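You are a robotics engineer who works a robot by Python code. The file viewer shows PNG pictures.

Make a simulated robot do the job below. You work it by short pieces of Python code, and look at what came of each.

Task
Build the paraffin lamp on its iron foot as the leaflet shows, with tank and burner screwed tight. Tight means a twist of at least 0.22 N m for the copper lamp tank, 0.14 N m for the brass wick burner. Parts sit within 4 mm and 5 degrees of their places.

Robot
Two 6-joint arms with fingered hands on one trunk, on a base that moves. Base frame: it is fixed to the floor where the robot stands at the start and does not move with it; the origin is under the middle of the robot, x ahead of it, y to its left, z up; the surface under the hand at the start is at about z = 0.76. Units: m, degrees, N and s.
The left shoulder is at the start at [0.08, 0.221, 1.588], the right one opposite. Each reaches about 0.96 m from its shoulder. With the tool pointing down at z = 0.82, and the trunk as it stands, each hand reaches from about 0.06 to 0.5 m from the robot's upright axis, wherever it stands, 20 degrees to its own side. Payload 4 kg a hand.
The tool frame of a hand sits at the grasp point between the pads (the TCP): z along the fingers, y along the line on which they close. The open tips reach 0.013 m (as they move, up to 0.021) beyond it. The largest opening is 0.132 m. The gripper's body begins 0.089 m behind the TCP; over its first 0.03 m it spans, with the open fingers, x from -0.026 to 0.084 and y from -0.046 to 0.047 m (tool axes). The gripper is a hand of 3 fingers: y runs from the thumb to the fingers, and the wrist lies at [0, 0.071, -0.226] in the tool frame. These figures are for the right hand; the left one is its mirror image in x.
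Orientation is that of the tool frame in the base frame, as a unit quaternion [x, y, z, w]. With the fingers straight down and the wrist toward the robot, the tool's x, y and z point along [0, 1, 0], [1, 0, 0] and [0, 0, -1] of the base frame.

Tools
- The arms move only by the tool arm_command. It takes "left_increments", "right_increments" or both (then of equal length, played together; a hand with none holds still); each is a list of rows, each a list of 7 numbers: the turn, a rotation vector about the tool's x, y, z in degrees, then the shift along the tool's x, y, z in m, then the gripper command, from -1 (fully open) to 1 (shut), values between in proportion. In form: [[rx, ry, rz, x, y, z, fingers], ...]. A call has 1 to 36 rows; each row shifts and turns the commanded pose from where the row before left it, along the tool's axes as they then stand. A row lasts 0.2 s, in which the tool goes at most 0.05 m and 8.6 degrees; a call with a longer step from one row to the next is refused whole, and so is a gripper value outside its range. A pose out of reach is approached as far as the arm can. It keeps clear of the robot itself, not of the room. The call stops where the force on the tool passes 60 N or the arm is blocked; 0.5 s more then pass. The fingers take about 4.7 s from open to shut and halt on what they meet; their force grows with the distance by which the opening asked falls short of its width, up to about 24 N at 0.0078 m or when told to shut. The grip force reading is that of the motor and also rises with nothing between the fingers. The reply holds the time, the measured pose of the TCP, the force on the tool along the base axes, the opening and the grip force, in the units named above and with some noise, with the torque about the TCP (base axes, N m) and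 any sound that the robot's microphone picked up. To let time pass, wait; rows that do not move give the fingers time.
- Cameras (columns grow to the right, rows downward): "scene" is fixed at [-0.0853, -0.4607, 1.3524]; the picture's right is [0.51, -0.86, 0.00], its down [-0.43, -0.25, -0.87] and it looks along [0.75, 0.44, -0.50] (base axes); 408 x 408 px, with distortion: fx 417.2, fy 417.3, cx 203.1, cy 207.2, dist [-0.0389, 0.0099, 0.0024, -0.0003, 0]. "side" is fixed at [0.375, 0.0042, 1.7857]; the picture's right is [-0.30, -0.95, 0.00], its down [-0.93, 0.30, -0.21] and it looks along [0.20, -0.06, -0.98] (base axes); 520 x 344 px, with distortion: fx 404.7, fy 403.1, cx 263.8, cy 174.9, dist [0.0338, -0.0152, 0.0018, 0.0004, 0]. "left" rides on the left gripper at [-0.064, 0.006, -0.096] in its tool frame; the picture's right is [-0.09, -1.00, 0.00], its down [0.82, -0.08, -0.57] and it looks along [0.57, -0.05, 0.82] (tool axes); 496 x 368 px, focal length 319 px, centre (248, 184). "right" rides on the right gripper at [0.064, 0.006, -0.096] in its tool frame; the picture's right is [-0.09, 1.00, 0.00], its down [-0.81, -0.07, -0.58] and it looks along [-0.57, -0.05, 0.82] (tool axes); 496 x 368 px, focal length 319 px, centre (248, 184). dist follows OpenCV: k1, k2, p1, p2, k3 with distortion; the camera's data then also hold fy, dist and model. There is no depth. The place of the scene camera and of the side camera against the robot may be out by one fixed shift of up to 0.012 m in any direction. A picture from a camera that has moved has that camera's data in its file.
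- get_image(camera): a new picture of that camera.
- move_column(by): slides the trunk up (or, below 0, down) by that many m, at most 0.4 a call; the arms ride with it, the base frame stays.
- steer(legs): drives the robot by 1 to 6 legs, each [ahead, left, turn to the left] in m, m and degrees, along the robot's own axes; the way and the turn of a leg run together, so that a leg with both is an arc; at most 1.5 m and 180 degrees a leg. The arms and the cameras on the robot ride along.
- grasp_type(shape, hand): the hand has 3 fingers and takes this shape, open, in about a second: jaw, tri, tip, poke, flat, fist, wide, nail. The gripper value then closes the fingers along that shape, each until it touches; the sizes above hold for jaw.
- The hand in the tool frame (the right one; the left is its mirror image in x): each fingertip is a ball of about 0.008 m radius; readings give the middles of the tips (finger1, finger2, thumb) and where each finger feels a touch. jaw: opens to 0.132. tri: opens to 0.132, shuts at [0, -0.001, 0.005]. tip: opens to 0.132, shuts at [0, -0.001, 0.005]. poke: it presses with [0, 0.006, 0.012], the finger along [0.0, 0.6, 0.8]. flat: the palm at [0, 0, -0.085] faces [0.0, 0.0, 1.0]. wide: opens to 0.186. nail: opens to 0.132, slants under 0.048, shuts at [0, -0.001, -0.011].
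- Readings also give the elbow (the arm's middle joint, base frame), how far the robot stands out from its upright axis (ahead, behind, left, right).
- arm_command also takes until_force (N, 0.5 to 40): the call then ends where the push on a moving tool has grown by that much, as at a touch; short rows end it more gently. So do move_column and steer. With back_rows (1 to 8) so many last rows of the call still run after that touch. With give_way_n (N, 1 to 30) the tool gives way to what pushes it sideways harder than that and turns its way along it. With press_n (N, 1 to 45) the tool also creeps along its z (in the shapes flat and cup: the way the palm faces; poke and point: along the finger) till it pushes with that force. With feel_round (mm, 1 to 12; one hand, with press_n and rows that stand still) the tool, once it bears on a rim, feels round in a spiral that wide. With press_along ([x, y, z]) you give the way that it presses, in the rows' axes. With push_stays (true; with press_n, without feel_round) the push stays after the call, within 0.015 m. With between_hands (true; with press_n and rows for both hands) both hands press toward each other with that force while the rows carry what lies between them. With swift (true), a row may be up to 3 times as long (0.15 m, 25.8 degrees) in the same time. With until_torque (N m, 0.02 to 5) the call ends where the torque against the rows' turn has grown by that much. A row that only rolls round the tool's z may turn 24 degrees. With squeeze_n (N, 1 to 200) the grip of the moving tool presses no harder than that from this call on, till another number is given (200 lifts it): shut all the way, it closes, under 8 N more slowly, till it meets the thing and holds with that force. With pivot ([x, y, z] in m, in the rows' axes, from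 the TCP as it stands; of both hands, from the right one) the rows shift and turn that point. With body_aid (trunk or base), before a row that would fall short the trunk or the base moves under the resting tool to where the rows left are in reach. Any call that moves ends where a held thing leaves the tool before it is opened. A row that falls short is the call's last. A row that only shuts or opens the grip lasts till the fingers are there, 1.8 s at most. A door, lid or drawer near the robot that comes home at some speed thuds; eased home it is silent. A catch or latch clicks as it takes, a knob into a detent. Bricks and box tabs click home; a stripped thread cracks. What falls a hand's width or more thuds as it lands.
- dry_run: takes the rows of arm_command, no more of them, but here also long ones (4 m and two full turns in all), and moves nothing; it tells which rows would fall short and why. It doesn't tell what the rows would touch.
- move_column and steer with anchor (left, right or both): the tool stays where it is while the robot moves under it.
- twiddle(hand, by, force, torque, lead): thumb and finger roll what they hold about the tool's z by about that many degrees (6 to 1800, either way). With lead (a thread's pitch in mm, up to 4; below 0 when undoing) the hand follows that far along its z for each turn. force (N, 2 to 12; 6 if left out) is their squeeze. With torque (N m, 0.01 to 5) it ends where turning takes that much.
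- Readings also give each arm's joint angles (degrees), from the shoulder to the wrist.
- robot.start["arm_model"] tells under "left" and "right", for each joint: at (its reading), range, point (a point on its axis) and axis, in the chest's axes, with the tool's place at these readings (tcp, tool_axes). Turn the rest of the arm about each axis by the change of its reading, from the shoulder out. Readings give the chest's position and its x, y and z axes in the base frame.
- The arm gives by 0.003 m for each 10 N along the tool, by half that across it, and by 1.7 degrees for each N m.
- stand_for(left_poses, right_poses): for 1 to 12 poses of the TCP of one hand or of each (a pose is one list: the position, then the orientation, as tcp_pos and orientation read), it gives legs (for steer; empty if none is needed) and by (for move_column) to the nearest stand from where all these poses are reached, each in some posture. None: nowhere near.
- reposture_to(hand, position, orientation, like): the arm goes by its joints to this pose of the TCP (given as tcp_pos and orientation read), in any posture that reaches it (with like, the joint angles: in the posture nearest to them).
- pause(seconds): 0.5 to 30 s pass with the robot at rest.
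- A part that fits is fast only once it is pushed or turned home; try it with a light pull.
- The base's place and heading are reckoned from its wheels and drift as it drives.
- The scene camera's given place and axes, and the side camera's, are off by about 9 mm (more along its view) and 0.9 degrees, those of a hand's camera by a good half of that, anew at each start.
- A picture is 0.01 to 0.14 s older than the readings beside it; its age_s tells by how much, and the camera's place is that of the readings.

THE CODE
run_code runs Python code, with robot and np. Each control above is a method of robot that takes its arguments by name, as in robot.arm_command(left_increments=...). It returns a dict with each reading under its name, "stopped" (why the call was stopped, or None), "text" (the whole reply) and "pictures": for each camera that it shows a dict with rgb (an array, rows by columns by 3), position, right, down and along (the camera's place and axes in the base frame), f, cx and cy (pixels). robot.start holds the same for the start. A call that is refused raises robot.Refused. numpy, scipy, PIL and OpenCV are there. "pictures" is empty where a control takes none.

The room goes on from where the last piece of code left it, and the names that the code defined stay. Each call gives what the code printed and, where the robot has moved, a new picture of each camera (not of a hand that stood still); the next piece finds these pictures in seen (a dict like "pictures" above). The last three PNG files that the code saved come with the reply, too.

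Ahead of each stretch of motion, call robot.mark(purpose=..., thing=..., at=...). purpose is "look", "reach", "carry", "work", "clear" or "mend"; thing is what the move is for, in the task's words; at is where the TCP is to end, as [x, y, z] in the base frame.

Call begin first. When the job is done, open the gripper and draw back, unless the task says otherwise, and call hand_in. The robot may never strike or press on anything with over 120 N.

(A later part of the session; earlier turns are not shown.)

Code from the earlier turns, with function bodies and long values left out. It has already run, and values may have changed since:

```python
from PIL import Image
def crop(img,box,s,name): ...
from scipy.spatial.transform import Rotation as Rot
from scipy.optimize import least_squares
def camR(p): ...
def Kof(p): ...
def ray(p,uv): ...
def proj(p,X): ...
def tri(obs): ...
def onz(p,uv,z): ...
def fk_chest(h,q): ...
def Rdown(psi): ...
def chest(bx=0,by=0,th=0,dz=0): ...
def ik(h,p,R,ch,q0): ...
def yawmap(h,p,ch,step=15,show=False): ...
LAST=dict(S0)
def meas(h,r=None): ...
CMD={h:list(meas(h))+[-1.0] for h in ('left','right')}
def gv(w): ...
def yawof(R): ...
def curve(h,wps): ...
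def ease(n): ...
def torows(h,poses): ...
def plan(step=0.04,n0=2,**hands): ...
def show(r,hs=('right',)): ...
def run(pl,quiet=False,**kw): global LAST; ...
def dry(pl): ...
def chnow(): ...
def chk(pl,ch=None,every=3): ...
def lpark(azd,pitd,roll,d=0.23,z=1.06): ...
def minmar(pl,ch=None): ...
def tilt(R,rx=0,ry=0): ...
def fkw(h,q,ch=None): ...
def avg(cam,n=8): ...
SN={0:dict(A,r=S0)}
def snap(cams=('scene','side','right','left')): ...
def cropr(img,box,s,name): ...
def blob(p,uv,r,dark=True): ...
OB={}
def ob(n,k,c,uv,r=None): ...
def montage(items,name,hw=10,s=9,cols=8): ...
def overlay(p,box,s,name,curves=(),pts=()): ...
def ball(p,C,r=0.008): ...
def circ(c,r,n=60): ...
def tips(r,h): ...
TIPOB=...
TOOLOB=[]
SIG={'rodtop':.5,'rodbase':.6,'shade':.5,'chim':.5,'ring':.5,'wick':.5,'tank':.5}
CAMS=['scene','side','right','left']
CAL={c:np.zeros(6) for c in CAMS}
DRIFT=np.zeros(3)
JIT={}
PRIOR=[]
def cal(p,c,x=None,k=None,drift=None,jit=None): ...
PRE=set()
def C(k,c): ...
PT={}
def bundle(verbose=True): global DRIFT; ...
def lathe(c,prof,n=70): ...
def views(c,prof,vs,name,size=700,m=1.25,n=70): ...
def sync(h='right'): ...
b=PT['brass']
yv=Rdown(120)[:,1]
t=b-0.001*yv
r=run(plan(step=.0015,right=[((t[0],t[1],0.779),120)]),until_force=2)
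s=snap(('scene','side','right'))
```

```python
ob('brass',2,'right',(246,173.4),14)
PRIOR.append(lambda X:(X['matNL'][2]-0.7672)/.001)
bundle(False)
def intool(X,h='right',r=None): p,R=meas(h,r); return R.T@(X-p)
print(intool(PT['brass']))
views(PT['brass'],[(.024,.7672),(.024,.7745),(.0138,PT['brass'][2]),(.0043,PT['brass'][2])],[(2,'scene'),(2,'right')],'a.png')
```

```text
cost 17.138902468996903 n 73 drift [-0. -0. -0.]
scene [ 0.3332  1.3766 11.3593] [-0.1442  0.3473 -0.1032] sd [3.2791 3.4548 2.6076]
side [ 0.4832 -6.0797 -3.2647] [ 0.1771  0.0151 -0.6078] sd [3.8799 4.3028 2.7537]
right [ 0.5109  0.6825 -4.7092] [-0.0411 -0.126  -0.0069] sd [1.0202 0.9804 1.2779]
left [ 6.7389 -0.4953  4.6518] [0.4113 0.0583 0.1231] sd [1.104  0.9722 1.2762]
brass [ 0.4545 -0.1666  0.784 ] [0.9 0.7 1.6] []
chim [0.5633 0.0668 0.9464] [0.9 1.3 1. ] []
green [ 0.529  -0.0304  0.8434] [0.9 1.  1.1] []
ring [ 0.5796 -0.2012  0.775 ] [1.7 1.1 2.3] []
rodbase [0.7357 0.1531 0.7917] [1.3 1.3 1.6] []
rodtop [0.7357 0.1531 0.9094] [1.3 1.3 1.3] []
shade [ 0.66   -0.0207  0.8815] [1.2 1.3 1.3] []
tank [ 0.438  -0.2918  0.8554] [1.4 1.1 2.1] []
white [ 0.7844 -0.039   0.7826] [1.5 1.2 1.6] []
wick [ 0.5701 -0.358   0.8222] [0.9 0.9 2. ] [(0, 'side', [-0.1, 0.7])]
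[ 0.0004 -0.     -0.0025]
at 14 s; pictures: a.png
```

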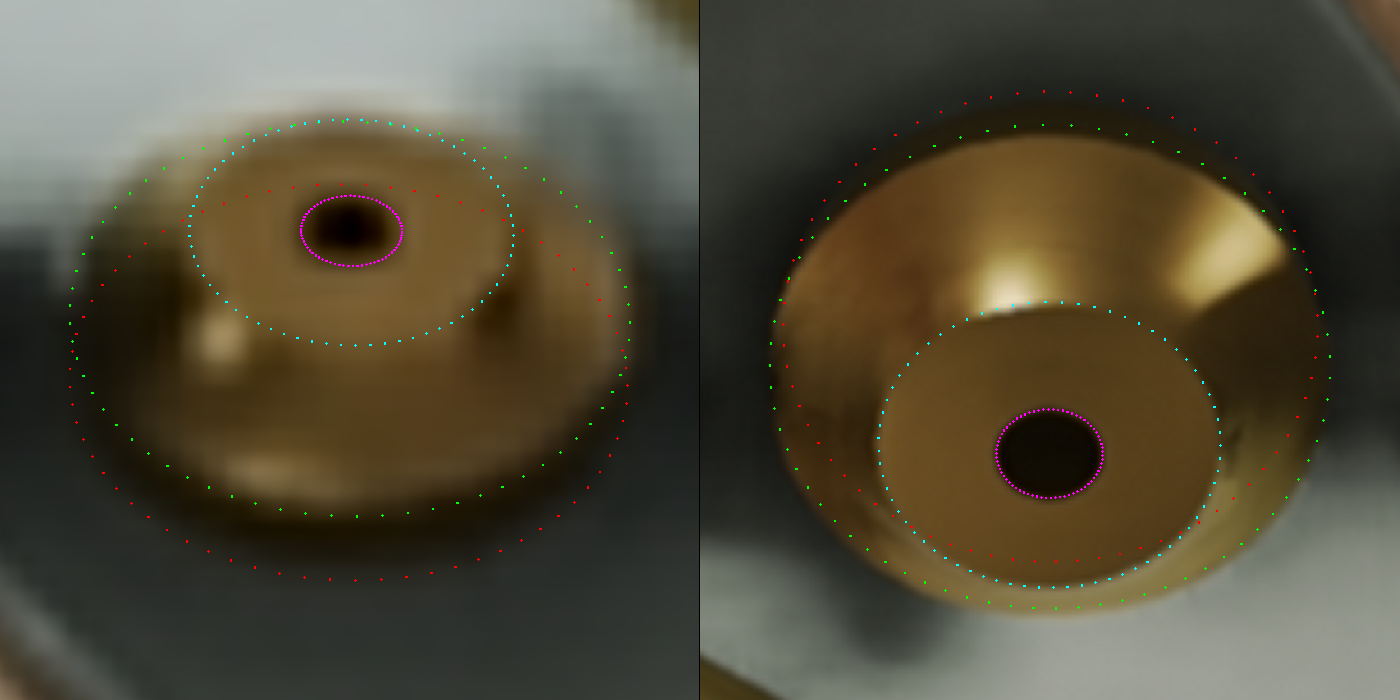

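```python
def grip(g,n=1,h='right',**kw):
    p,R,_=CMD[h]; ps=[(p,R,g)]*n; return run(({h:ps},{h:[[0,0,0,0,0,0,float(g)]]*n}),**kw)
r=grip(1,2,squeeze_n=12); print(r['right_fingertips'])
s=snap(('scene','right'))
crop(s['right']['rgb'],(100,80,400,300),4,'a.png')
```

```text
right pos [ 0.4563 -0.166   0.7841] yaw 120.0 z [ 0.0088 -0.0018 -1.    ] w 0.0373 grip 5.1 F [-0.6, 1.9, 8.0] M [-0.05, -0.01, -0.01]
t 16.6 stopped None {'left_mean force': [-0.11, -0.01, -0.1], 'right_mean force': [0.28, 0.21, 2.34], 'right_touch': [[0.01, 0.0226, 0.008], [-0.0091, 0.0212, 0.0091], [0.001, -0.0199, 0.0082]], "right joints allow a turn about the tool's z of": [60.0, -50.0]}
[[0.0118, 0.0273, 0.0044], [-0.0121, 0.0262, 0.0053], [0.0003, -0.0255, 0.0032]]
snap 3
at 17 s; pictures: scene, right, side, a.png
```

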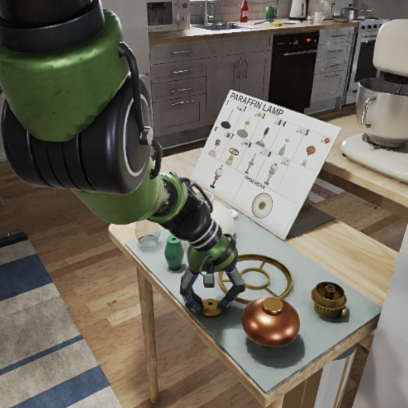

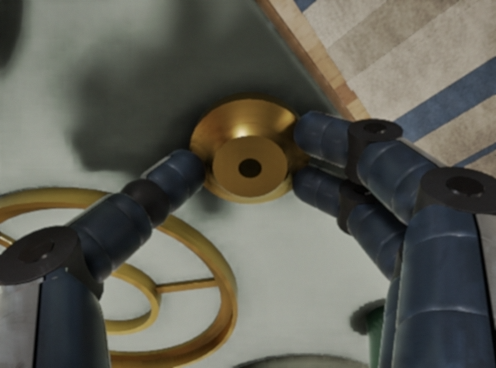

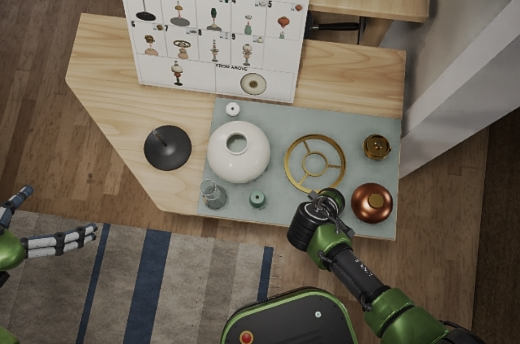

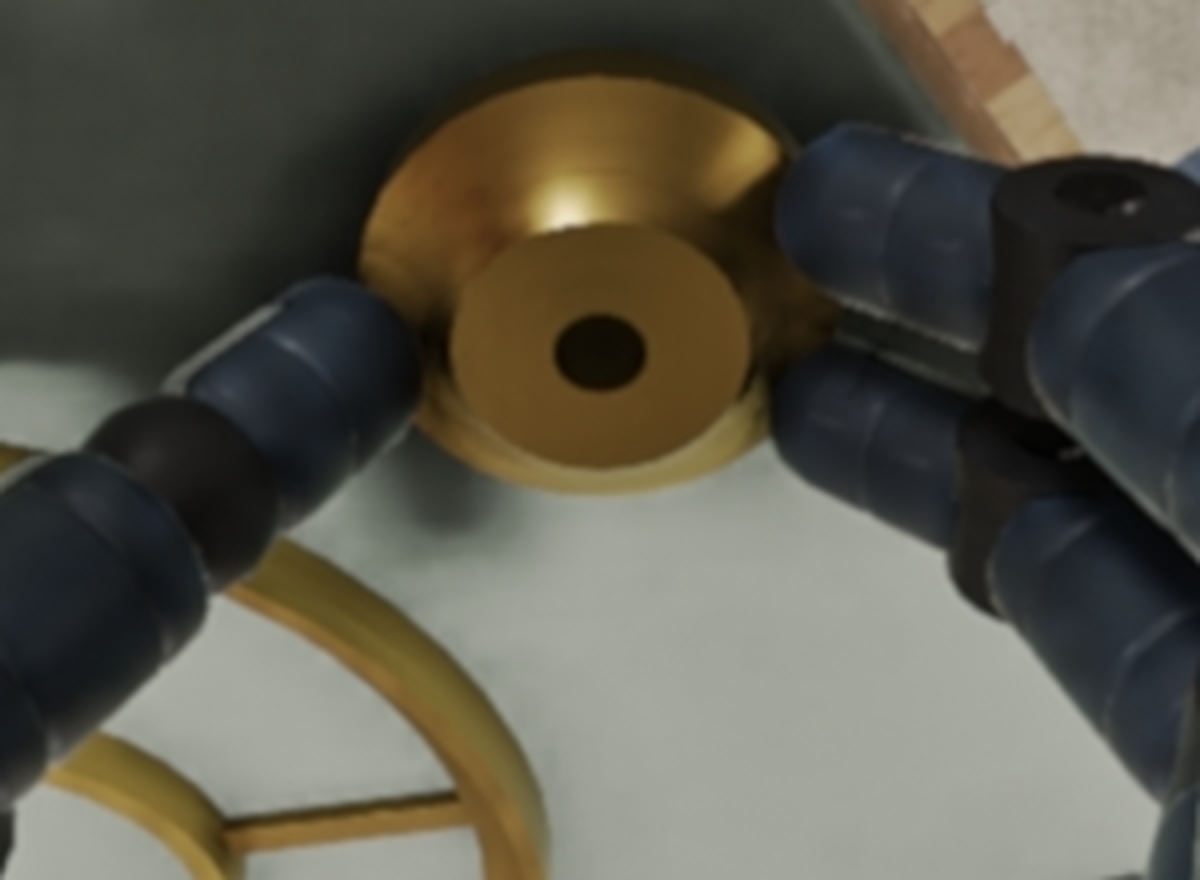

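```python
robot.mark(purpose='carry',thing='brass collar',at=[0.7357,0.1531,0.81])
p=CMD['right'][0]
r=run(plan(step=.004,right=[(p+[0,0,.014],120)])); print(r['right_fingertips'])
s=snap(('scene','right'))
crop(s['right']['rgb'],(100,80,400,300),4,'a.png');crop(s['scene']['rgb'],(170,255,260,335),10,'b.png')
```

```text
right pos [ 0.4546 -0.1654  0.7957] yaw 120.0 z [-0.0014 -0.0024 -1.    ] w 0.0233 grip 0.1 F [-0.3, 0.0, 0.3] M [0.0, -0.04, -0.01]
t 18.0 stopped stopped in row 6 (right hand): the held thing left the tool; the commanded pose is now the measured one {"right joints allow a turn about the tool's z of": [90.0, -60.0], 'stopped in row 6 (right hand)': 'the held thing left the tool; the commanded pose is now the measured one'}
[[0.0121, 0.0202, 0.005], [-0.0121, 0.0183, 0.0054], [0.0002, -0.0181, 0.0035]]
snap 4
at 18 s; pictures: scene, right, side, a.png, b.png
```

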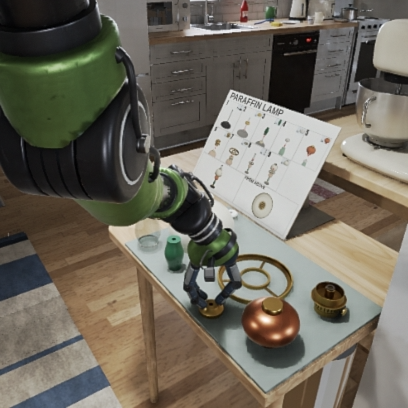

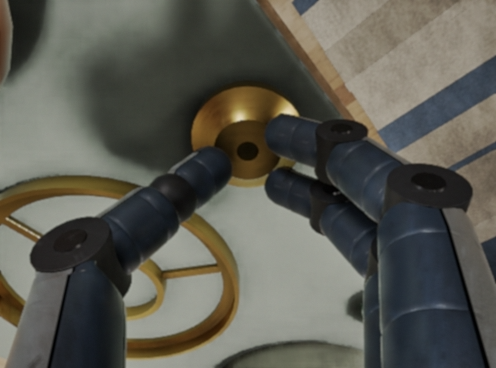

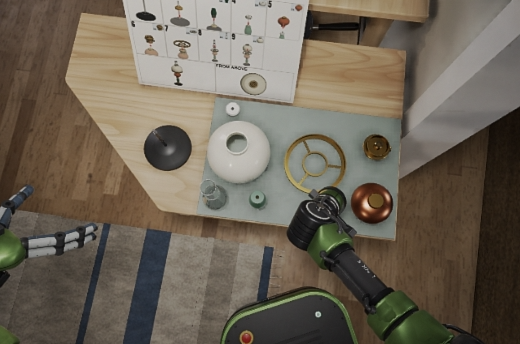

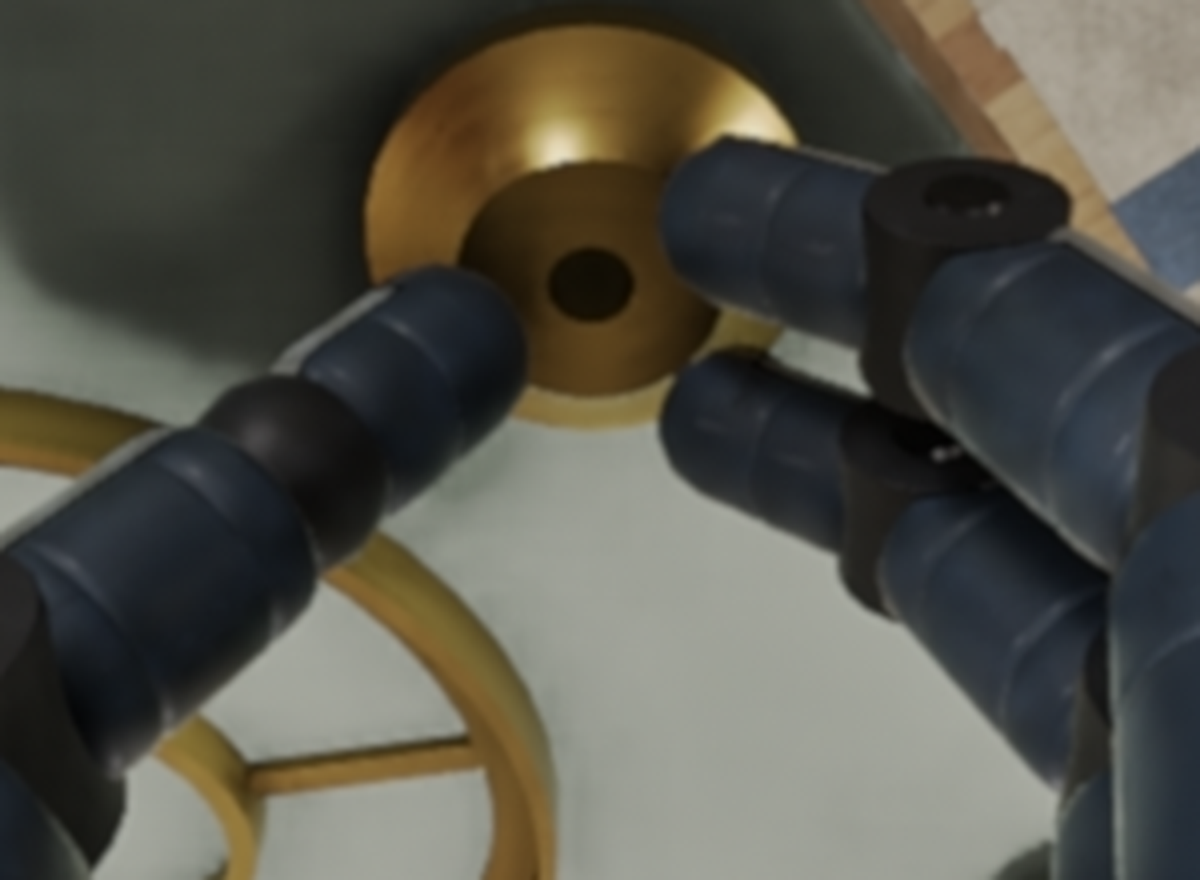

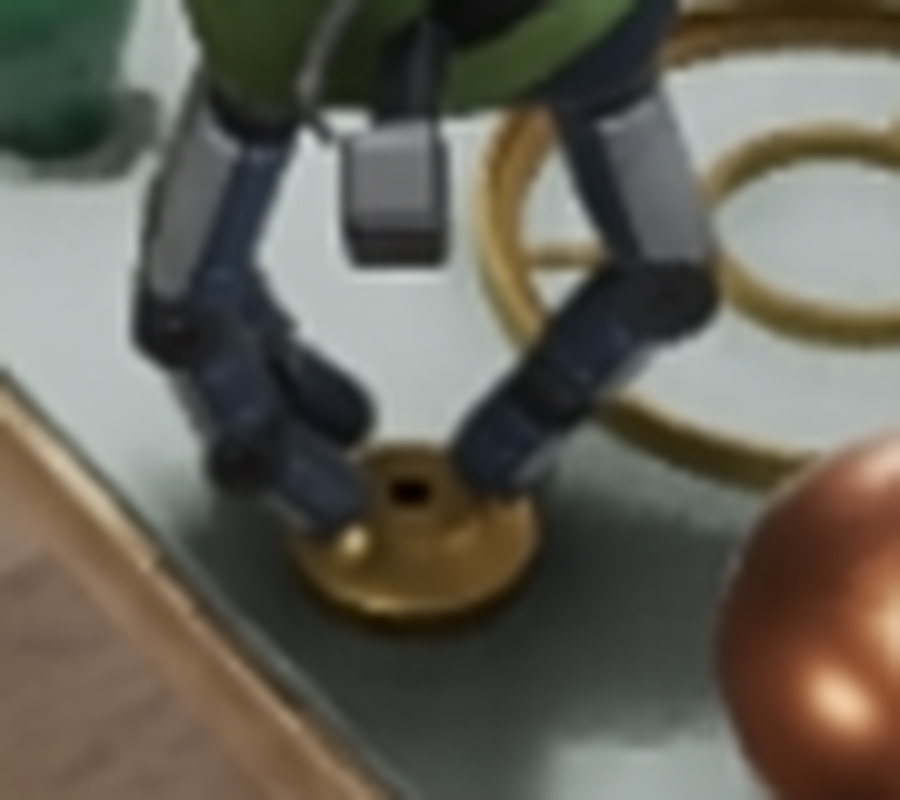

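```python
def shape(s,h='right'):
    global LAST
    r=robot.grasp_type(shape=s,hand=h); LAST=r; CMD[h][2]=-1.0; show(r,[h]); print(r[h+'_fingertips']); return r
uv=blob(SN[4]['right'],(247.7,151.2),13); b=onz(C(4,'right'),uv,PT['brass'][2]); print(b)
robot.mark(purpose='mend',thing='brass collar',at=[float(b[0]),float(b[1]),0.775])
r=run(plan(step=.01,right=[((b[0],b[1],.808),120,gv(.04))]))
r=shape('nail')
r=run(plan(step=.01,n0=6,right=[((b[0],b[1],.803),120,gv(.06))]))
r=grip(gv(.06)); print(r['right_fingertips'])
s=snap(('scene','right'))
crop(s['right']['rgb'],(60,60,440,330),3.5,'a.png');crop(s['scene']['rgb'],(170,245,260,325),10,'b.png')
```

```text
[ 0.4526 -0.1677  0.784 ]
right pos [ 0.4525 -0.1669  0.8097] yaw 120.0 z [-0.0014 -0.0024 -1.    ] w 0.0391 grip 0.1 F [-0.4, 0.1, -0.2] M [-0.02, -0.01, -0.01]
t 19.5 stopped None {"right joints allow a turn about the tool's z of": [280.0, -60.0]}
right pos [ 0.4524 -0.167   0.8096] yaw 120.0 z [-0.0014 -0.0024 -1.    ] w 0.1314 grip 0.1 F [0.7, 0.7, 0.2] M [-0.02, 0.01, -0.02]
t 20.4 stopped None {}
[[0.0126, 0.0725, 0.0072], [-0.0109, 0.072, 0.0058], [-0.0008, -0.074, 0.0052]]
right pos [ 0.4513 -0.1683  0.8057] yaw 120.0 z [-0.0014 -0.0024 -1.    ] w 0.0614 grip 0.0 F [0.8, 0.0, 0.2] M [0.02, 0.01, -0.04]
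t 24.6 stopped None {"right joints allow a turn about the tool's z of": [280.0, -60.0]}
right pos [ 0.4513 -0.1683  0.8057] yaw 120.0 z [-0.0014 -0.0024 -1.    ] w 0.0597 grip 0.1 F [-0.2, 0.3, 0.2] M [-0.03, -0.01, 0.02]
t 25.0 stopped None {'left_mean force': [0.34, 0.29, 0.41], 'right_mean force': [-0.33, -0.12, 0.26], "right joints allow a turn about the tool's z of": [280.0, -60.0]}
[[0.0119, 0.0384, -0.0029], [-0.0125, 0.0381, -0.0028], [-0.0002, -0.0387, -0.004]]
snap 5
at 25 s; pictures: scene, right, side, a.png, b.png
```

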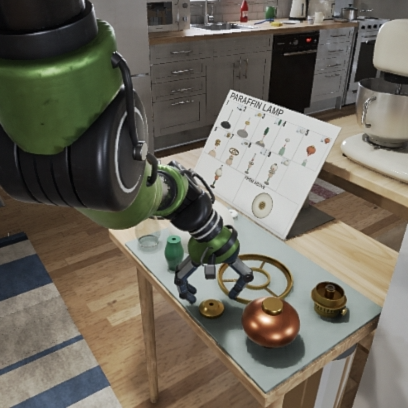

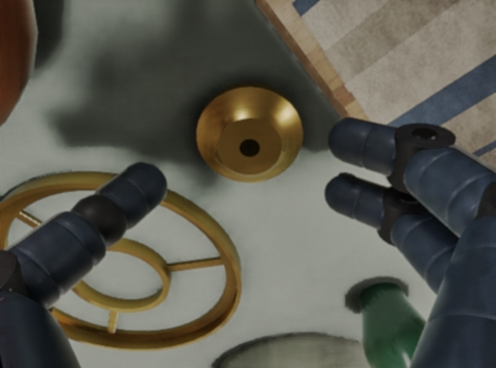

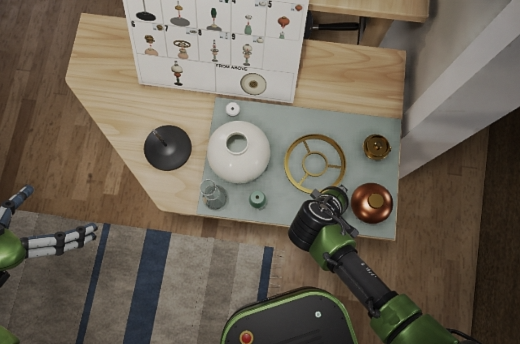

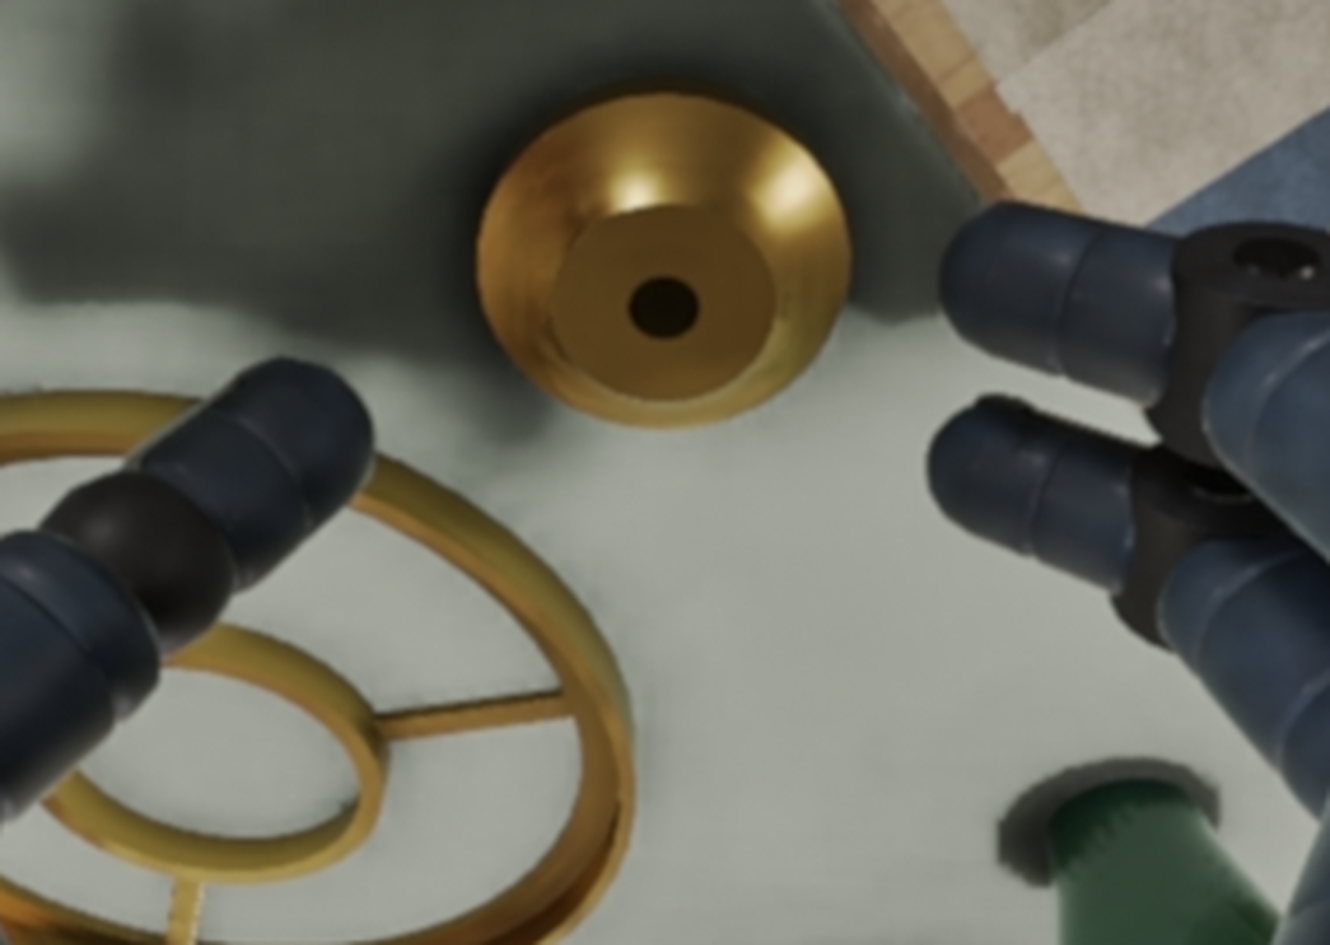

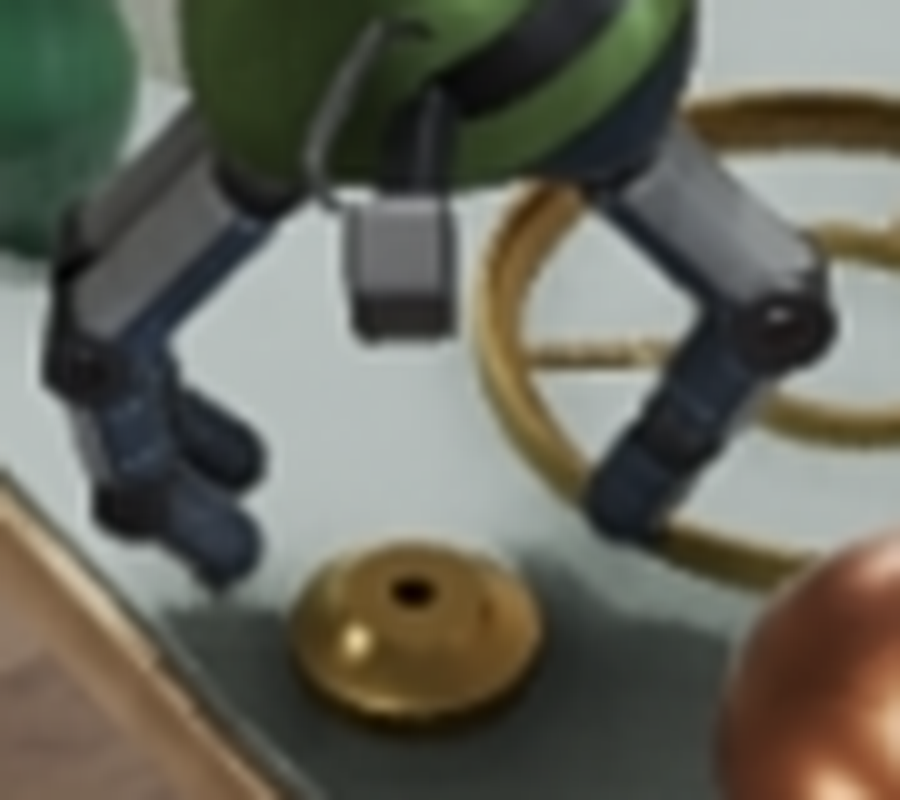

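```python
uv=blob(SN[5]['right'],(249.6,148),12); b=onz(C(5,'right'),uv,PT['brass'][2]); print(b)
t=b-0.001*yv
r=run(plan(step=.008,n0=4,right=[((t[0]+.0005,t[1],.781),120,gv(.051))])); print(r['right_fingertips'],intool(b))
r=run(plan(step=.0015,right=[((t[0]+.0005,t[1],.767),120)]),until_force=2.5); print(r['right_fingertips'],intool(b))
s=snap(('scene','right'))
crop(s['right']['rgb'],(100,80,400,300),4,'a.png');crop(s['scene']['rgb'],(170,255,260,335),10,'b.png')
```

```text
[ 0.4527 -0.1667  0.784 ]
right pos [ 0.4539 -0.1678  0.7822] yaw 120.0 z [-0.0014 -0.0024 -1.    ] w 0.0517 grip 0.0 F [-0.2, -0.1, -0.1] M [-0.01, 0.01, 0.01]
t 26.6 stopped None {"right joints allow a turn about the tool's z of": [60.0, -50.0]}
[[0.012, 0.0313, -0.0081], [-0.0118, 0.0313, -0.0087], [-0.0006, -0.0321, -0.0099]] [ 0.0005  0.0015 -0.0018]
right pos [ 0.4542 -0.1677  0.7681] yaw 120.0 z [-0.0014 -0.0024 -1.    ] w 0.0511 grip 0.0 F [-1.1, 0.5, 0.2] M [0.02, 0.0, 0.04]
t 29.4 stopped None {'right_touch': [None, None, [-0.0027, -0.0345, 0.0017]], "right joints allow a turn about the tool's z of": [40.0, -50.0]}
[[0.011, 0.0334, -0.0088], [-0.0119, 0.0335, -0.0085], [-0.0001, -0.0349, -0.0094]] [ 0.0009  0.0016 -0.0159]
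snap 6
at 29 s; pictures: scene, right, side, a.png, b.png
```

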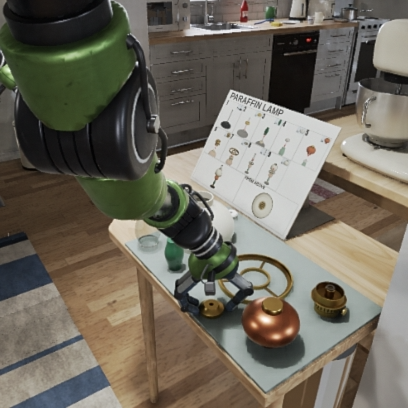

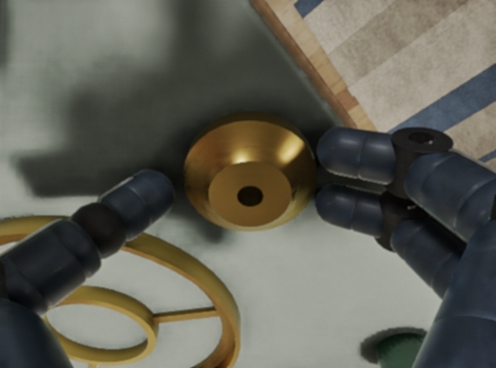

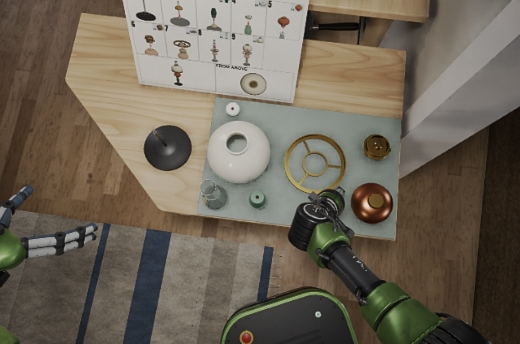

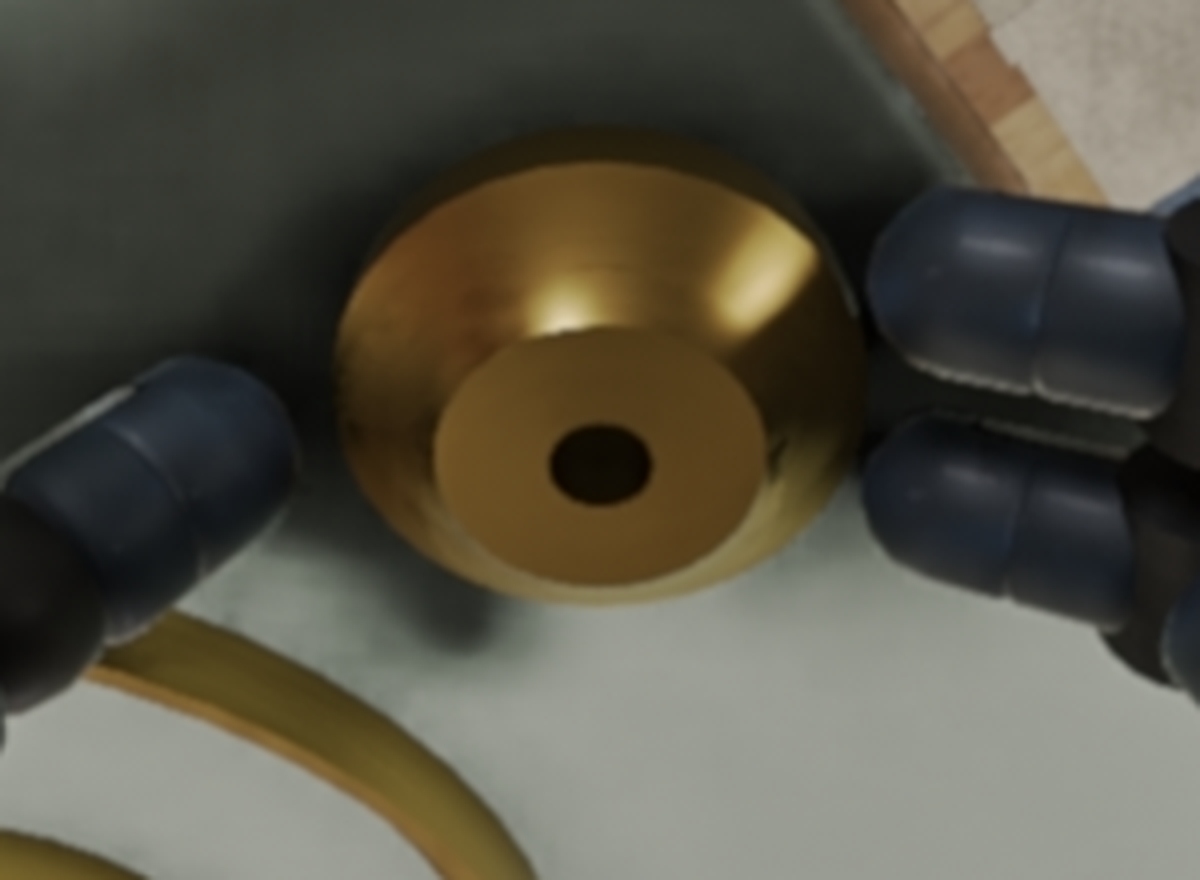

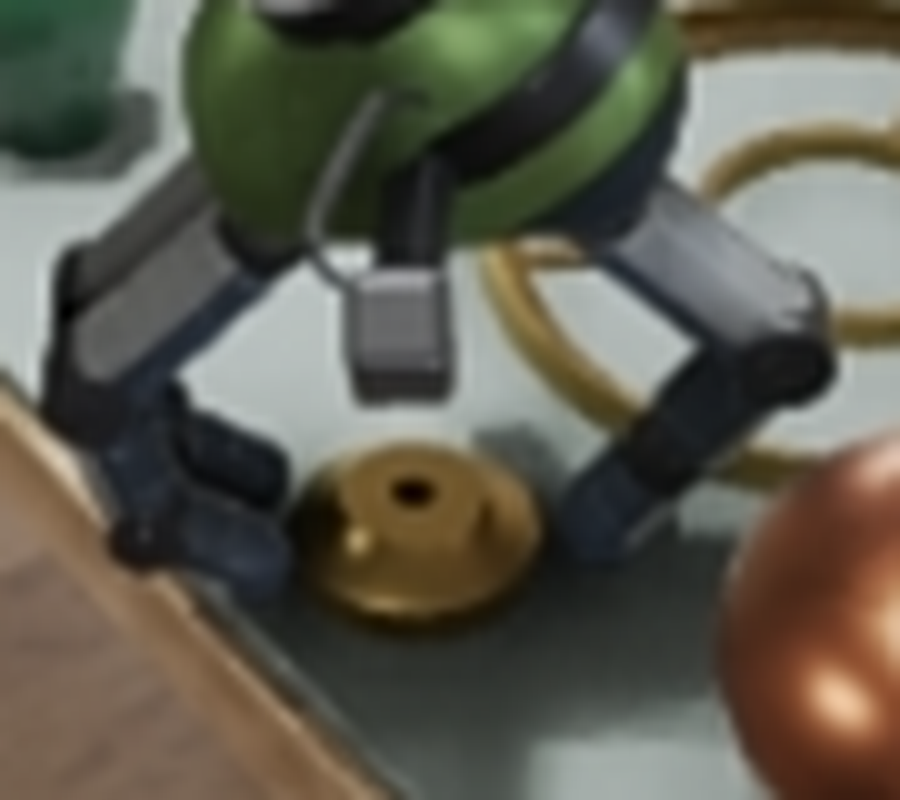

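```python
r=grip(gv(.051),4,press_n=4); print(r['right_fingertips'])
r=grip(1,2,press_n=4,squeeze_n=5); print(r['right_fingertips'])
s=snap(('scene','right'))
crop(s['right']['rgb'],(100,80,400,300),4,'a.png');crop(s['scene']['rgb'],(170,255,260,335),10,'b.png')
```

```text
right pos [ 0.4538 -0.1674  0.7673] yaw 120.0 z [ 0.001  -0.0039 -1.    ] w 0.0506 grip 0.1 F [-0.1, -0.3, 4.7] M [-0.16, -0.07, -0.04]
t 30.3 stopped None {'left_mean force': [0.21, 0.07, 0.13], 'right_mean force': [0.1, -0.69, 2.75], 'right_touch': [None, None, [0.0002, -0.0357, 0.0003]], "right joints allow a turn about the tool's z of": [40.0, -50.0]}
[[0.011, 0.0334, -0.0088], [-0.0119, 0.0335, -0.0085], [-0.0001, -0.0349, -0.0094]]
right pos [ 0.4529 -0.1676  0.7665] yaw 120.0 z [-0.0009 -0.0044 -1.    ] w 0.0401 grip 4.9 F [-1.3, 0.0, 3.6] M [-0.03, -0.04, -0.02]
t 31.9 stopped None {'left_mean force': [0.26, -0.28, 0.12], 'right_mean force': [-1.01, -0.58, 2.81], 'right_touch': [[0.01, 0.021, -0.0095], [-0.0077, 0.0217, -0.01], [0.0005, -0.024, -0.0089]], "right joints allow a turn about the tool's z of": [30.0, -50.0]}
[[0.0124, 0.027, -0.0114], [-0.0119, 0.0272, -0.012], [0.0011, -0.0289, -0.0132]]
snap 7
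at 32 s; pictures: scene, right, side, a.png, b.png
```

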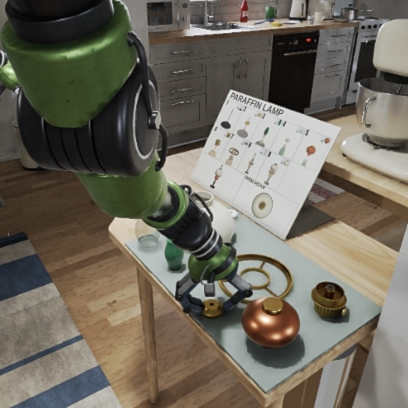

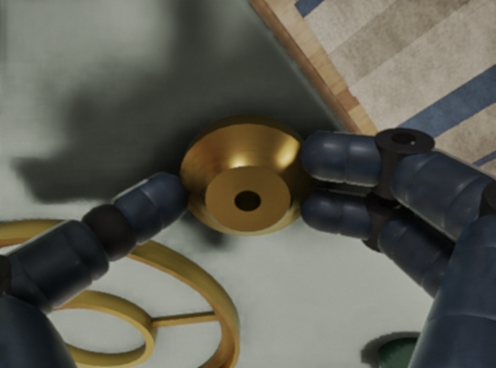

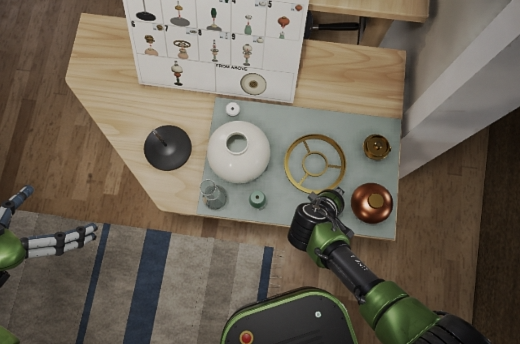

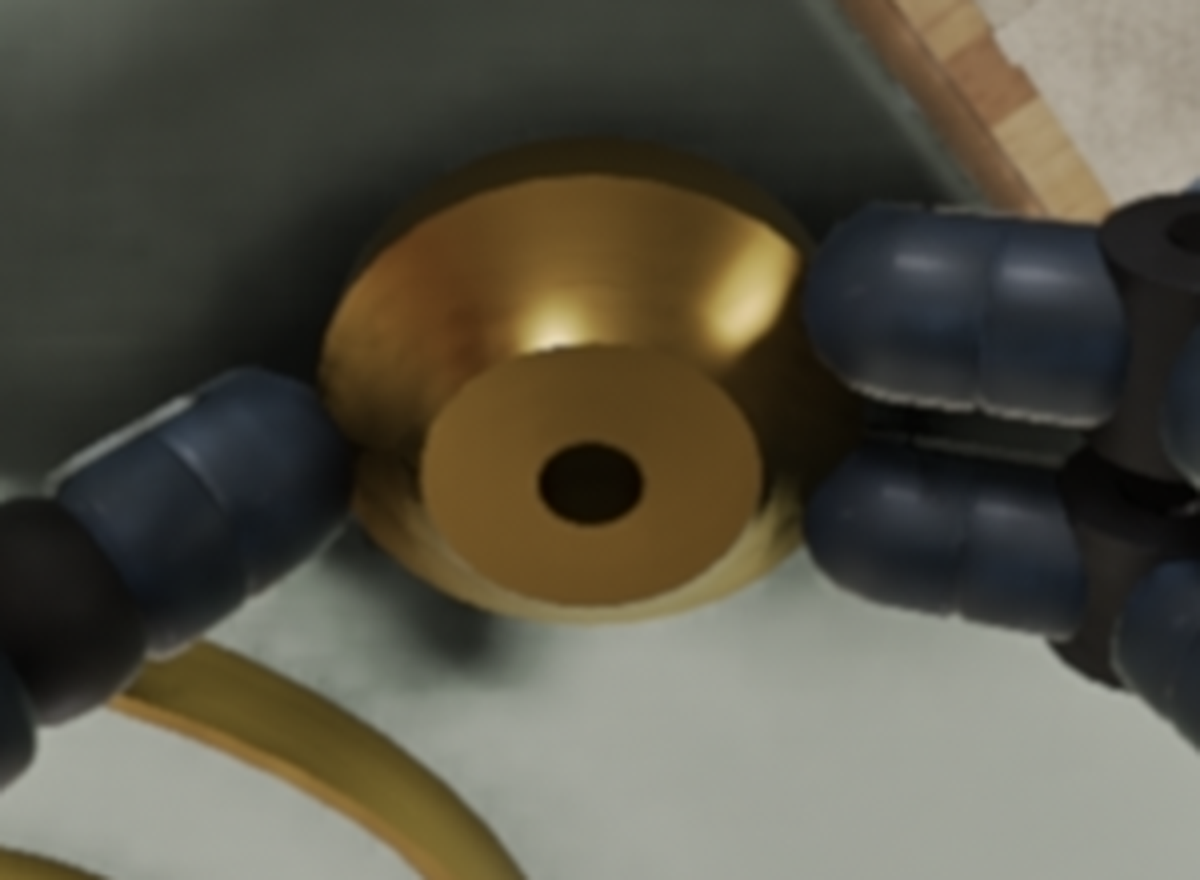

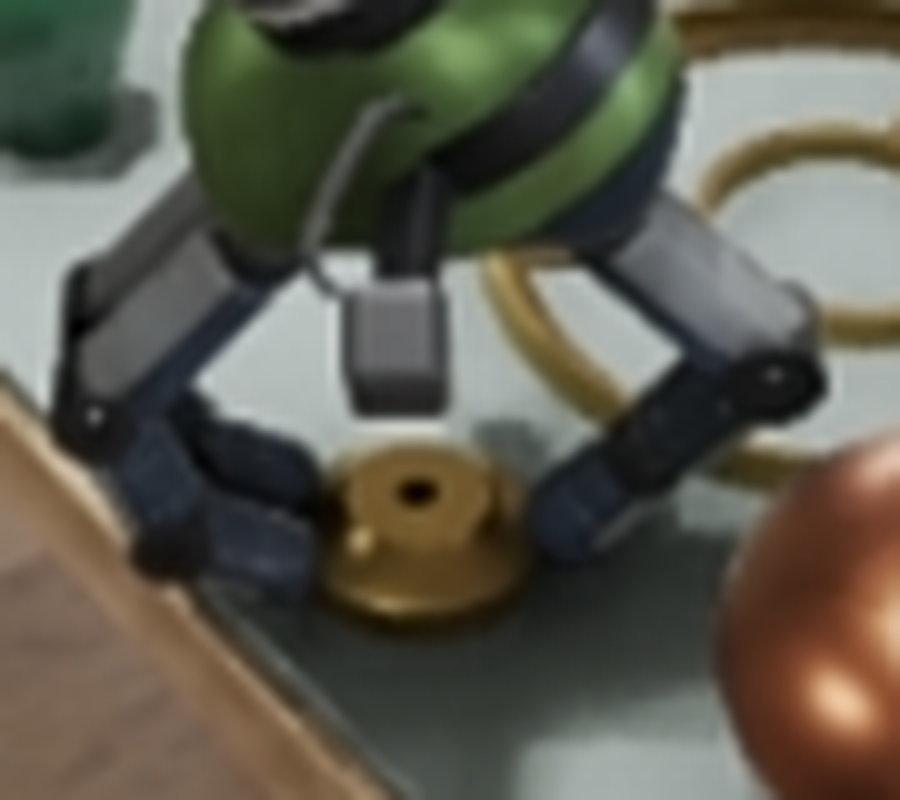

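```python
r=grip(1,6,press_n=12,squeeze_n=2); print(r['right_fingertips'])
s=snap(('scene','right'))
crop(s['right']['rgb'],(100,80,400,300),4,'a.png');crop(s['scene']['rgb'],(170,255,260,335),10,'b.png')
```

```text
right pos [ 0.4528 -0.167   0.7642] yaw 119.9 z [ 0.0035 -0.0053 -1.    ] w 0.0403 grip 2.0 F [-2.2, -1.0, 12.1] M [-0.14, -0.08, -0.03]
t 33.3 stopped None {'left_mean force': [-0.04, -0.1, -0.06], 'right_mean force': [-1.71, -0.76, 9.92], 'right_touch': [[0.0096, 0.022, -0.0078], [-0.0095, 0.0214, -0.0079], [0.0003, -0.0259, -0.0054]], "right joints allow a turn about the tool's z of": [30.0, -50.0]}
[[0.0126, 0.0274, -0.0116], [-0.0119, 0.0272, -0.012], [0.0011, -0.0289, -0.0132]]
snap 8
at 33 s; pictures: scene, side, a.png, b.png
```

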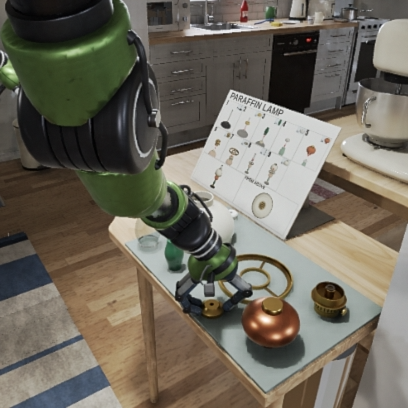

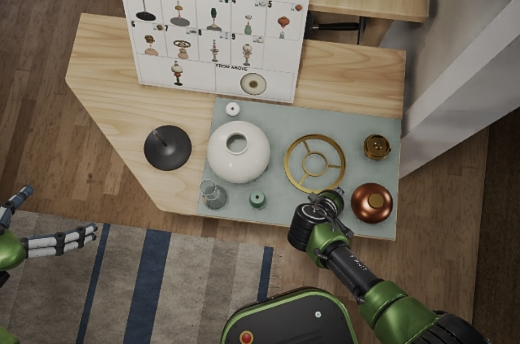

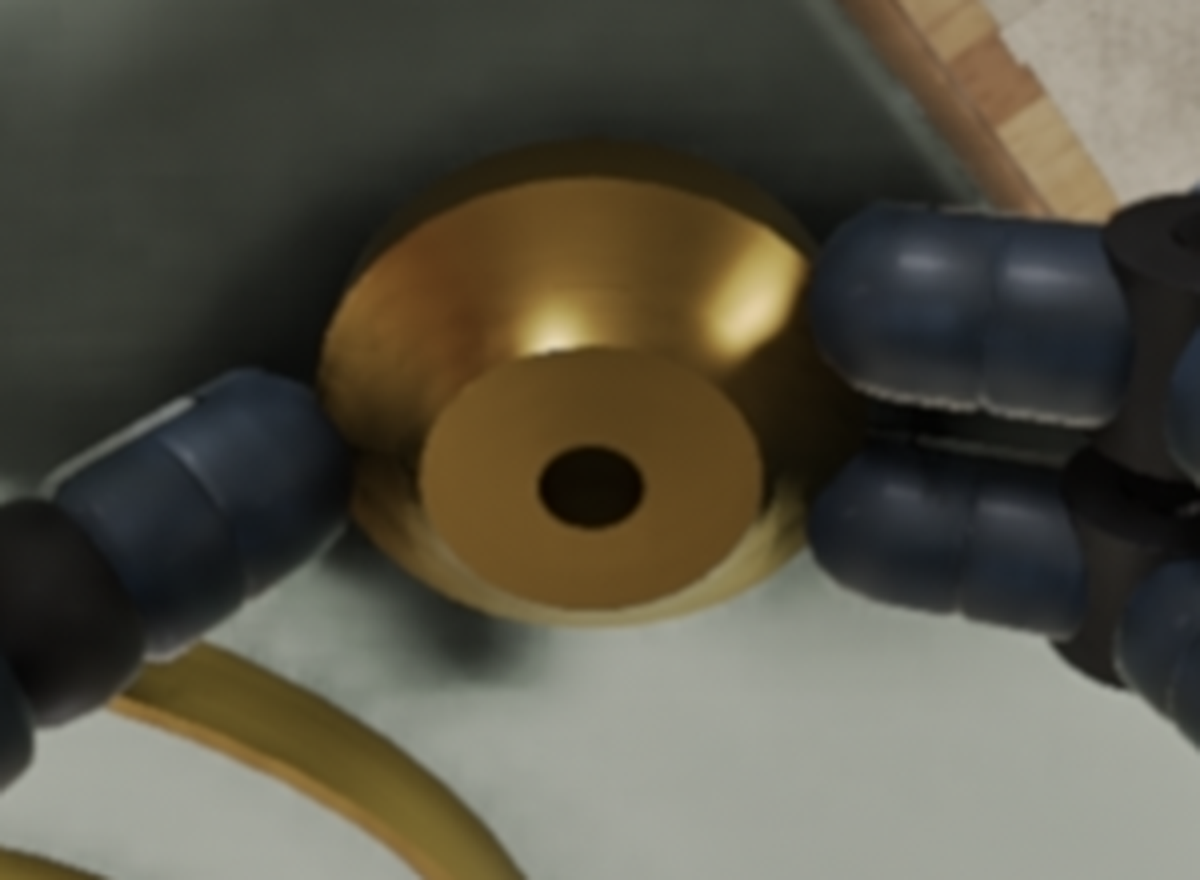

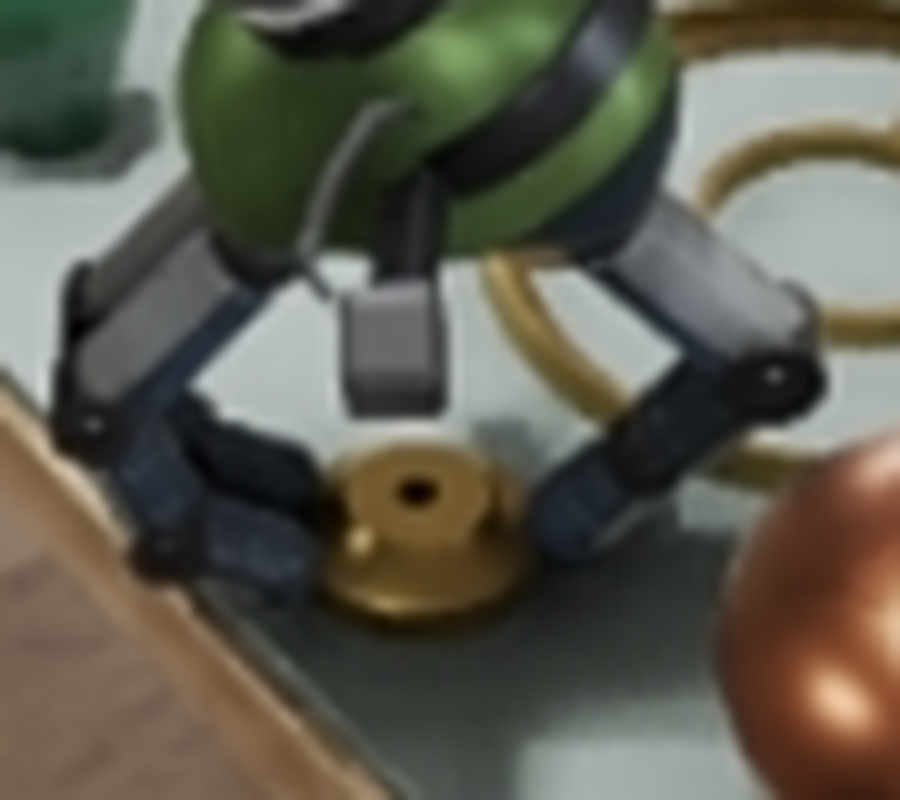

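```python
r=grip(1,3,press_n=10,squeeze_n=5); print(r['right_fingertips'])
robot.mark(purpose='carry',thing='brass collar',at=[0.7357,0.1531,0.80])
p=CMD['right'][0]
r=run(plan(step=.006,right=[(p+[0,0,.02],120)])); print(r['right_fingertips'])
s=snap(('scene','right'))
crop(s['right']['rgb'],(100,80,400,300),4,'a.png');crop(s['scene']['rgb'],(170,255,260,335),10,'b.png')
```

```text
right pos [ 0.4528 -0.1671  0.7641] yaw 119.9 z [ 0.004  -0.0072 -1.    ] w 0.0407 grip 5.1 F [-1.1, -1.3, 8.5] M [-0.15, -0.1, -0.01]
t 34.1 stopped None {'left_mean force': [-0.19, -0.21, -0.12], 'right_mean force': [-1.58, -1.65, 10.51], 'right_touch': [[0.0098, 0.0216, -0.0108], [-0.0085, 0.0217, -0.0105], [0.0, -0.0261, -0.0056]], "right joints allow a turn about the tool's z of": [30.0, -50.0]}
[[0.0126, 0.0274, -0.0116], [-0.0119, 0.0272, -0.012], [0.0011, -0.0289, -0.0132]]
right pos [ 0.4542 -0.1677  0.7807] yaw 120.0 z [-0.0021  0.0077 -1.    ] w 0.029 grip 0.0 F [-0.1, -0.5, 0.0] M [0.01, 0.03, -0.03]
t 35.6 stopped stopped in row 6 (right hand): the held thing left the tool; the commanded pose is now the measured one {"right joints allow a turn about the tool's z of": [60.0, -50.0], 'stopped in row 6 (right hand)': 'the held thing left the tool; the commanded pose is now the measured one'}
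[[0.0119, 0.0219, -0.0103], [-0.0124, 0.0228, -0.0112], [0.0006, -0.0233, -0.0122]]
snap 9
at 37 s; pictures: scene, right, side, a.png, b.png
```

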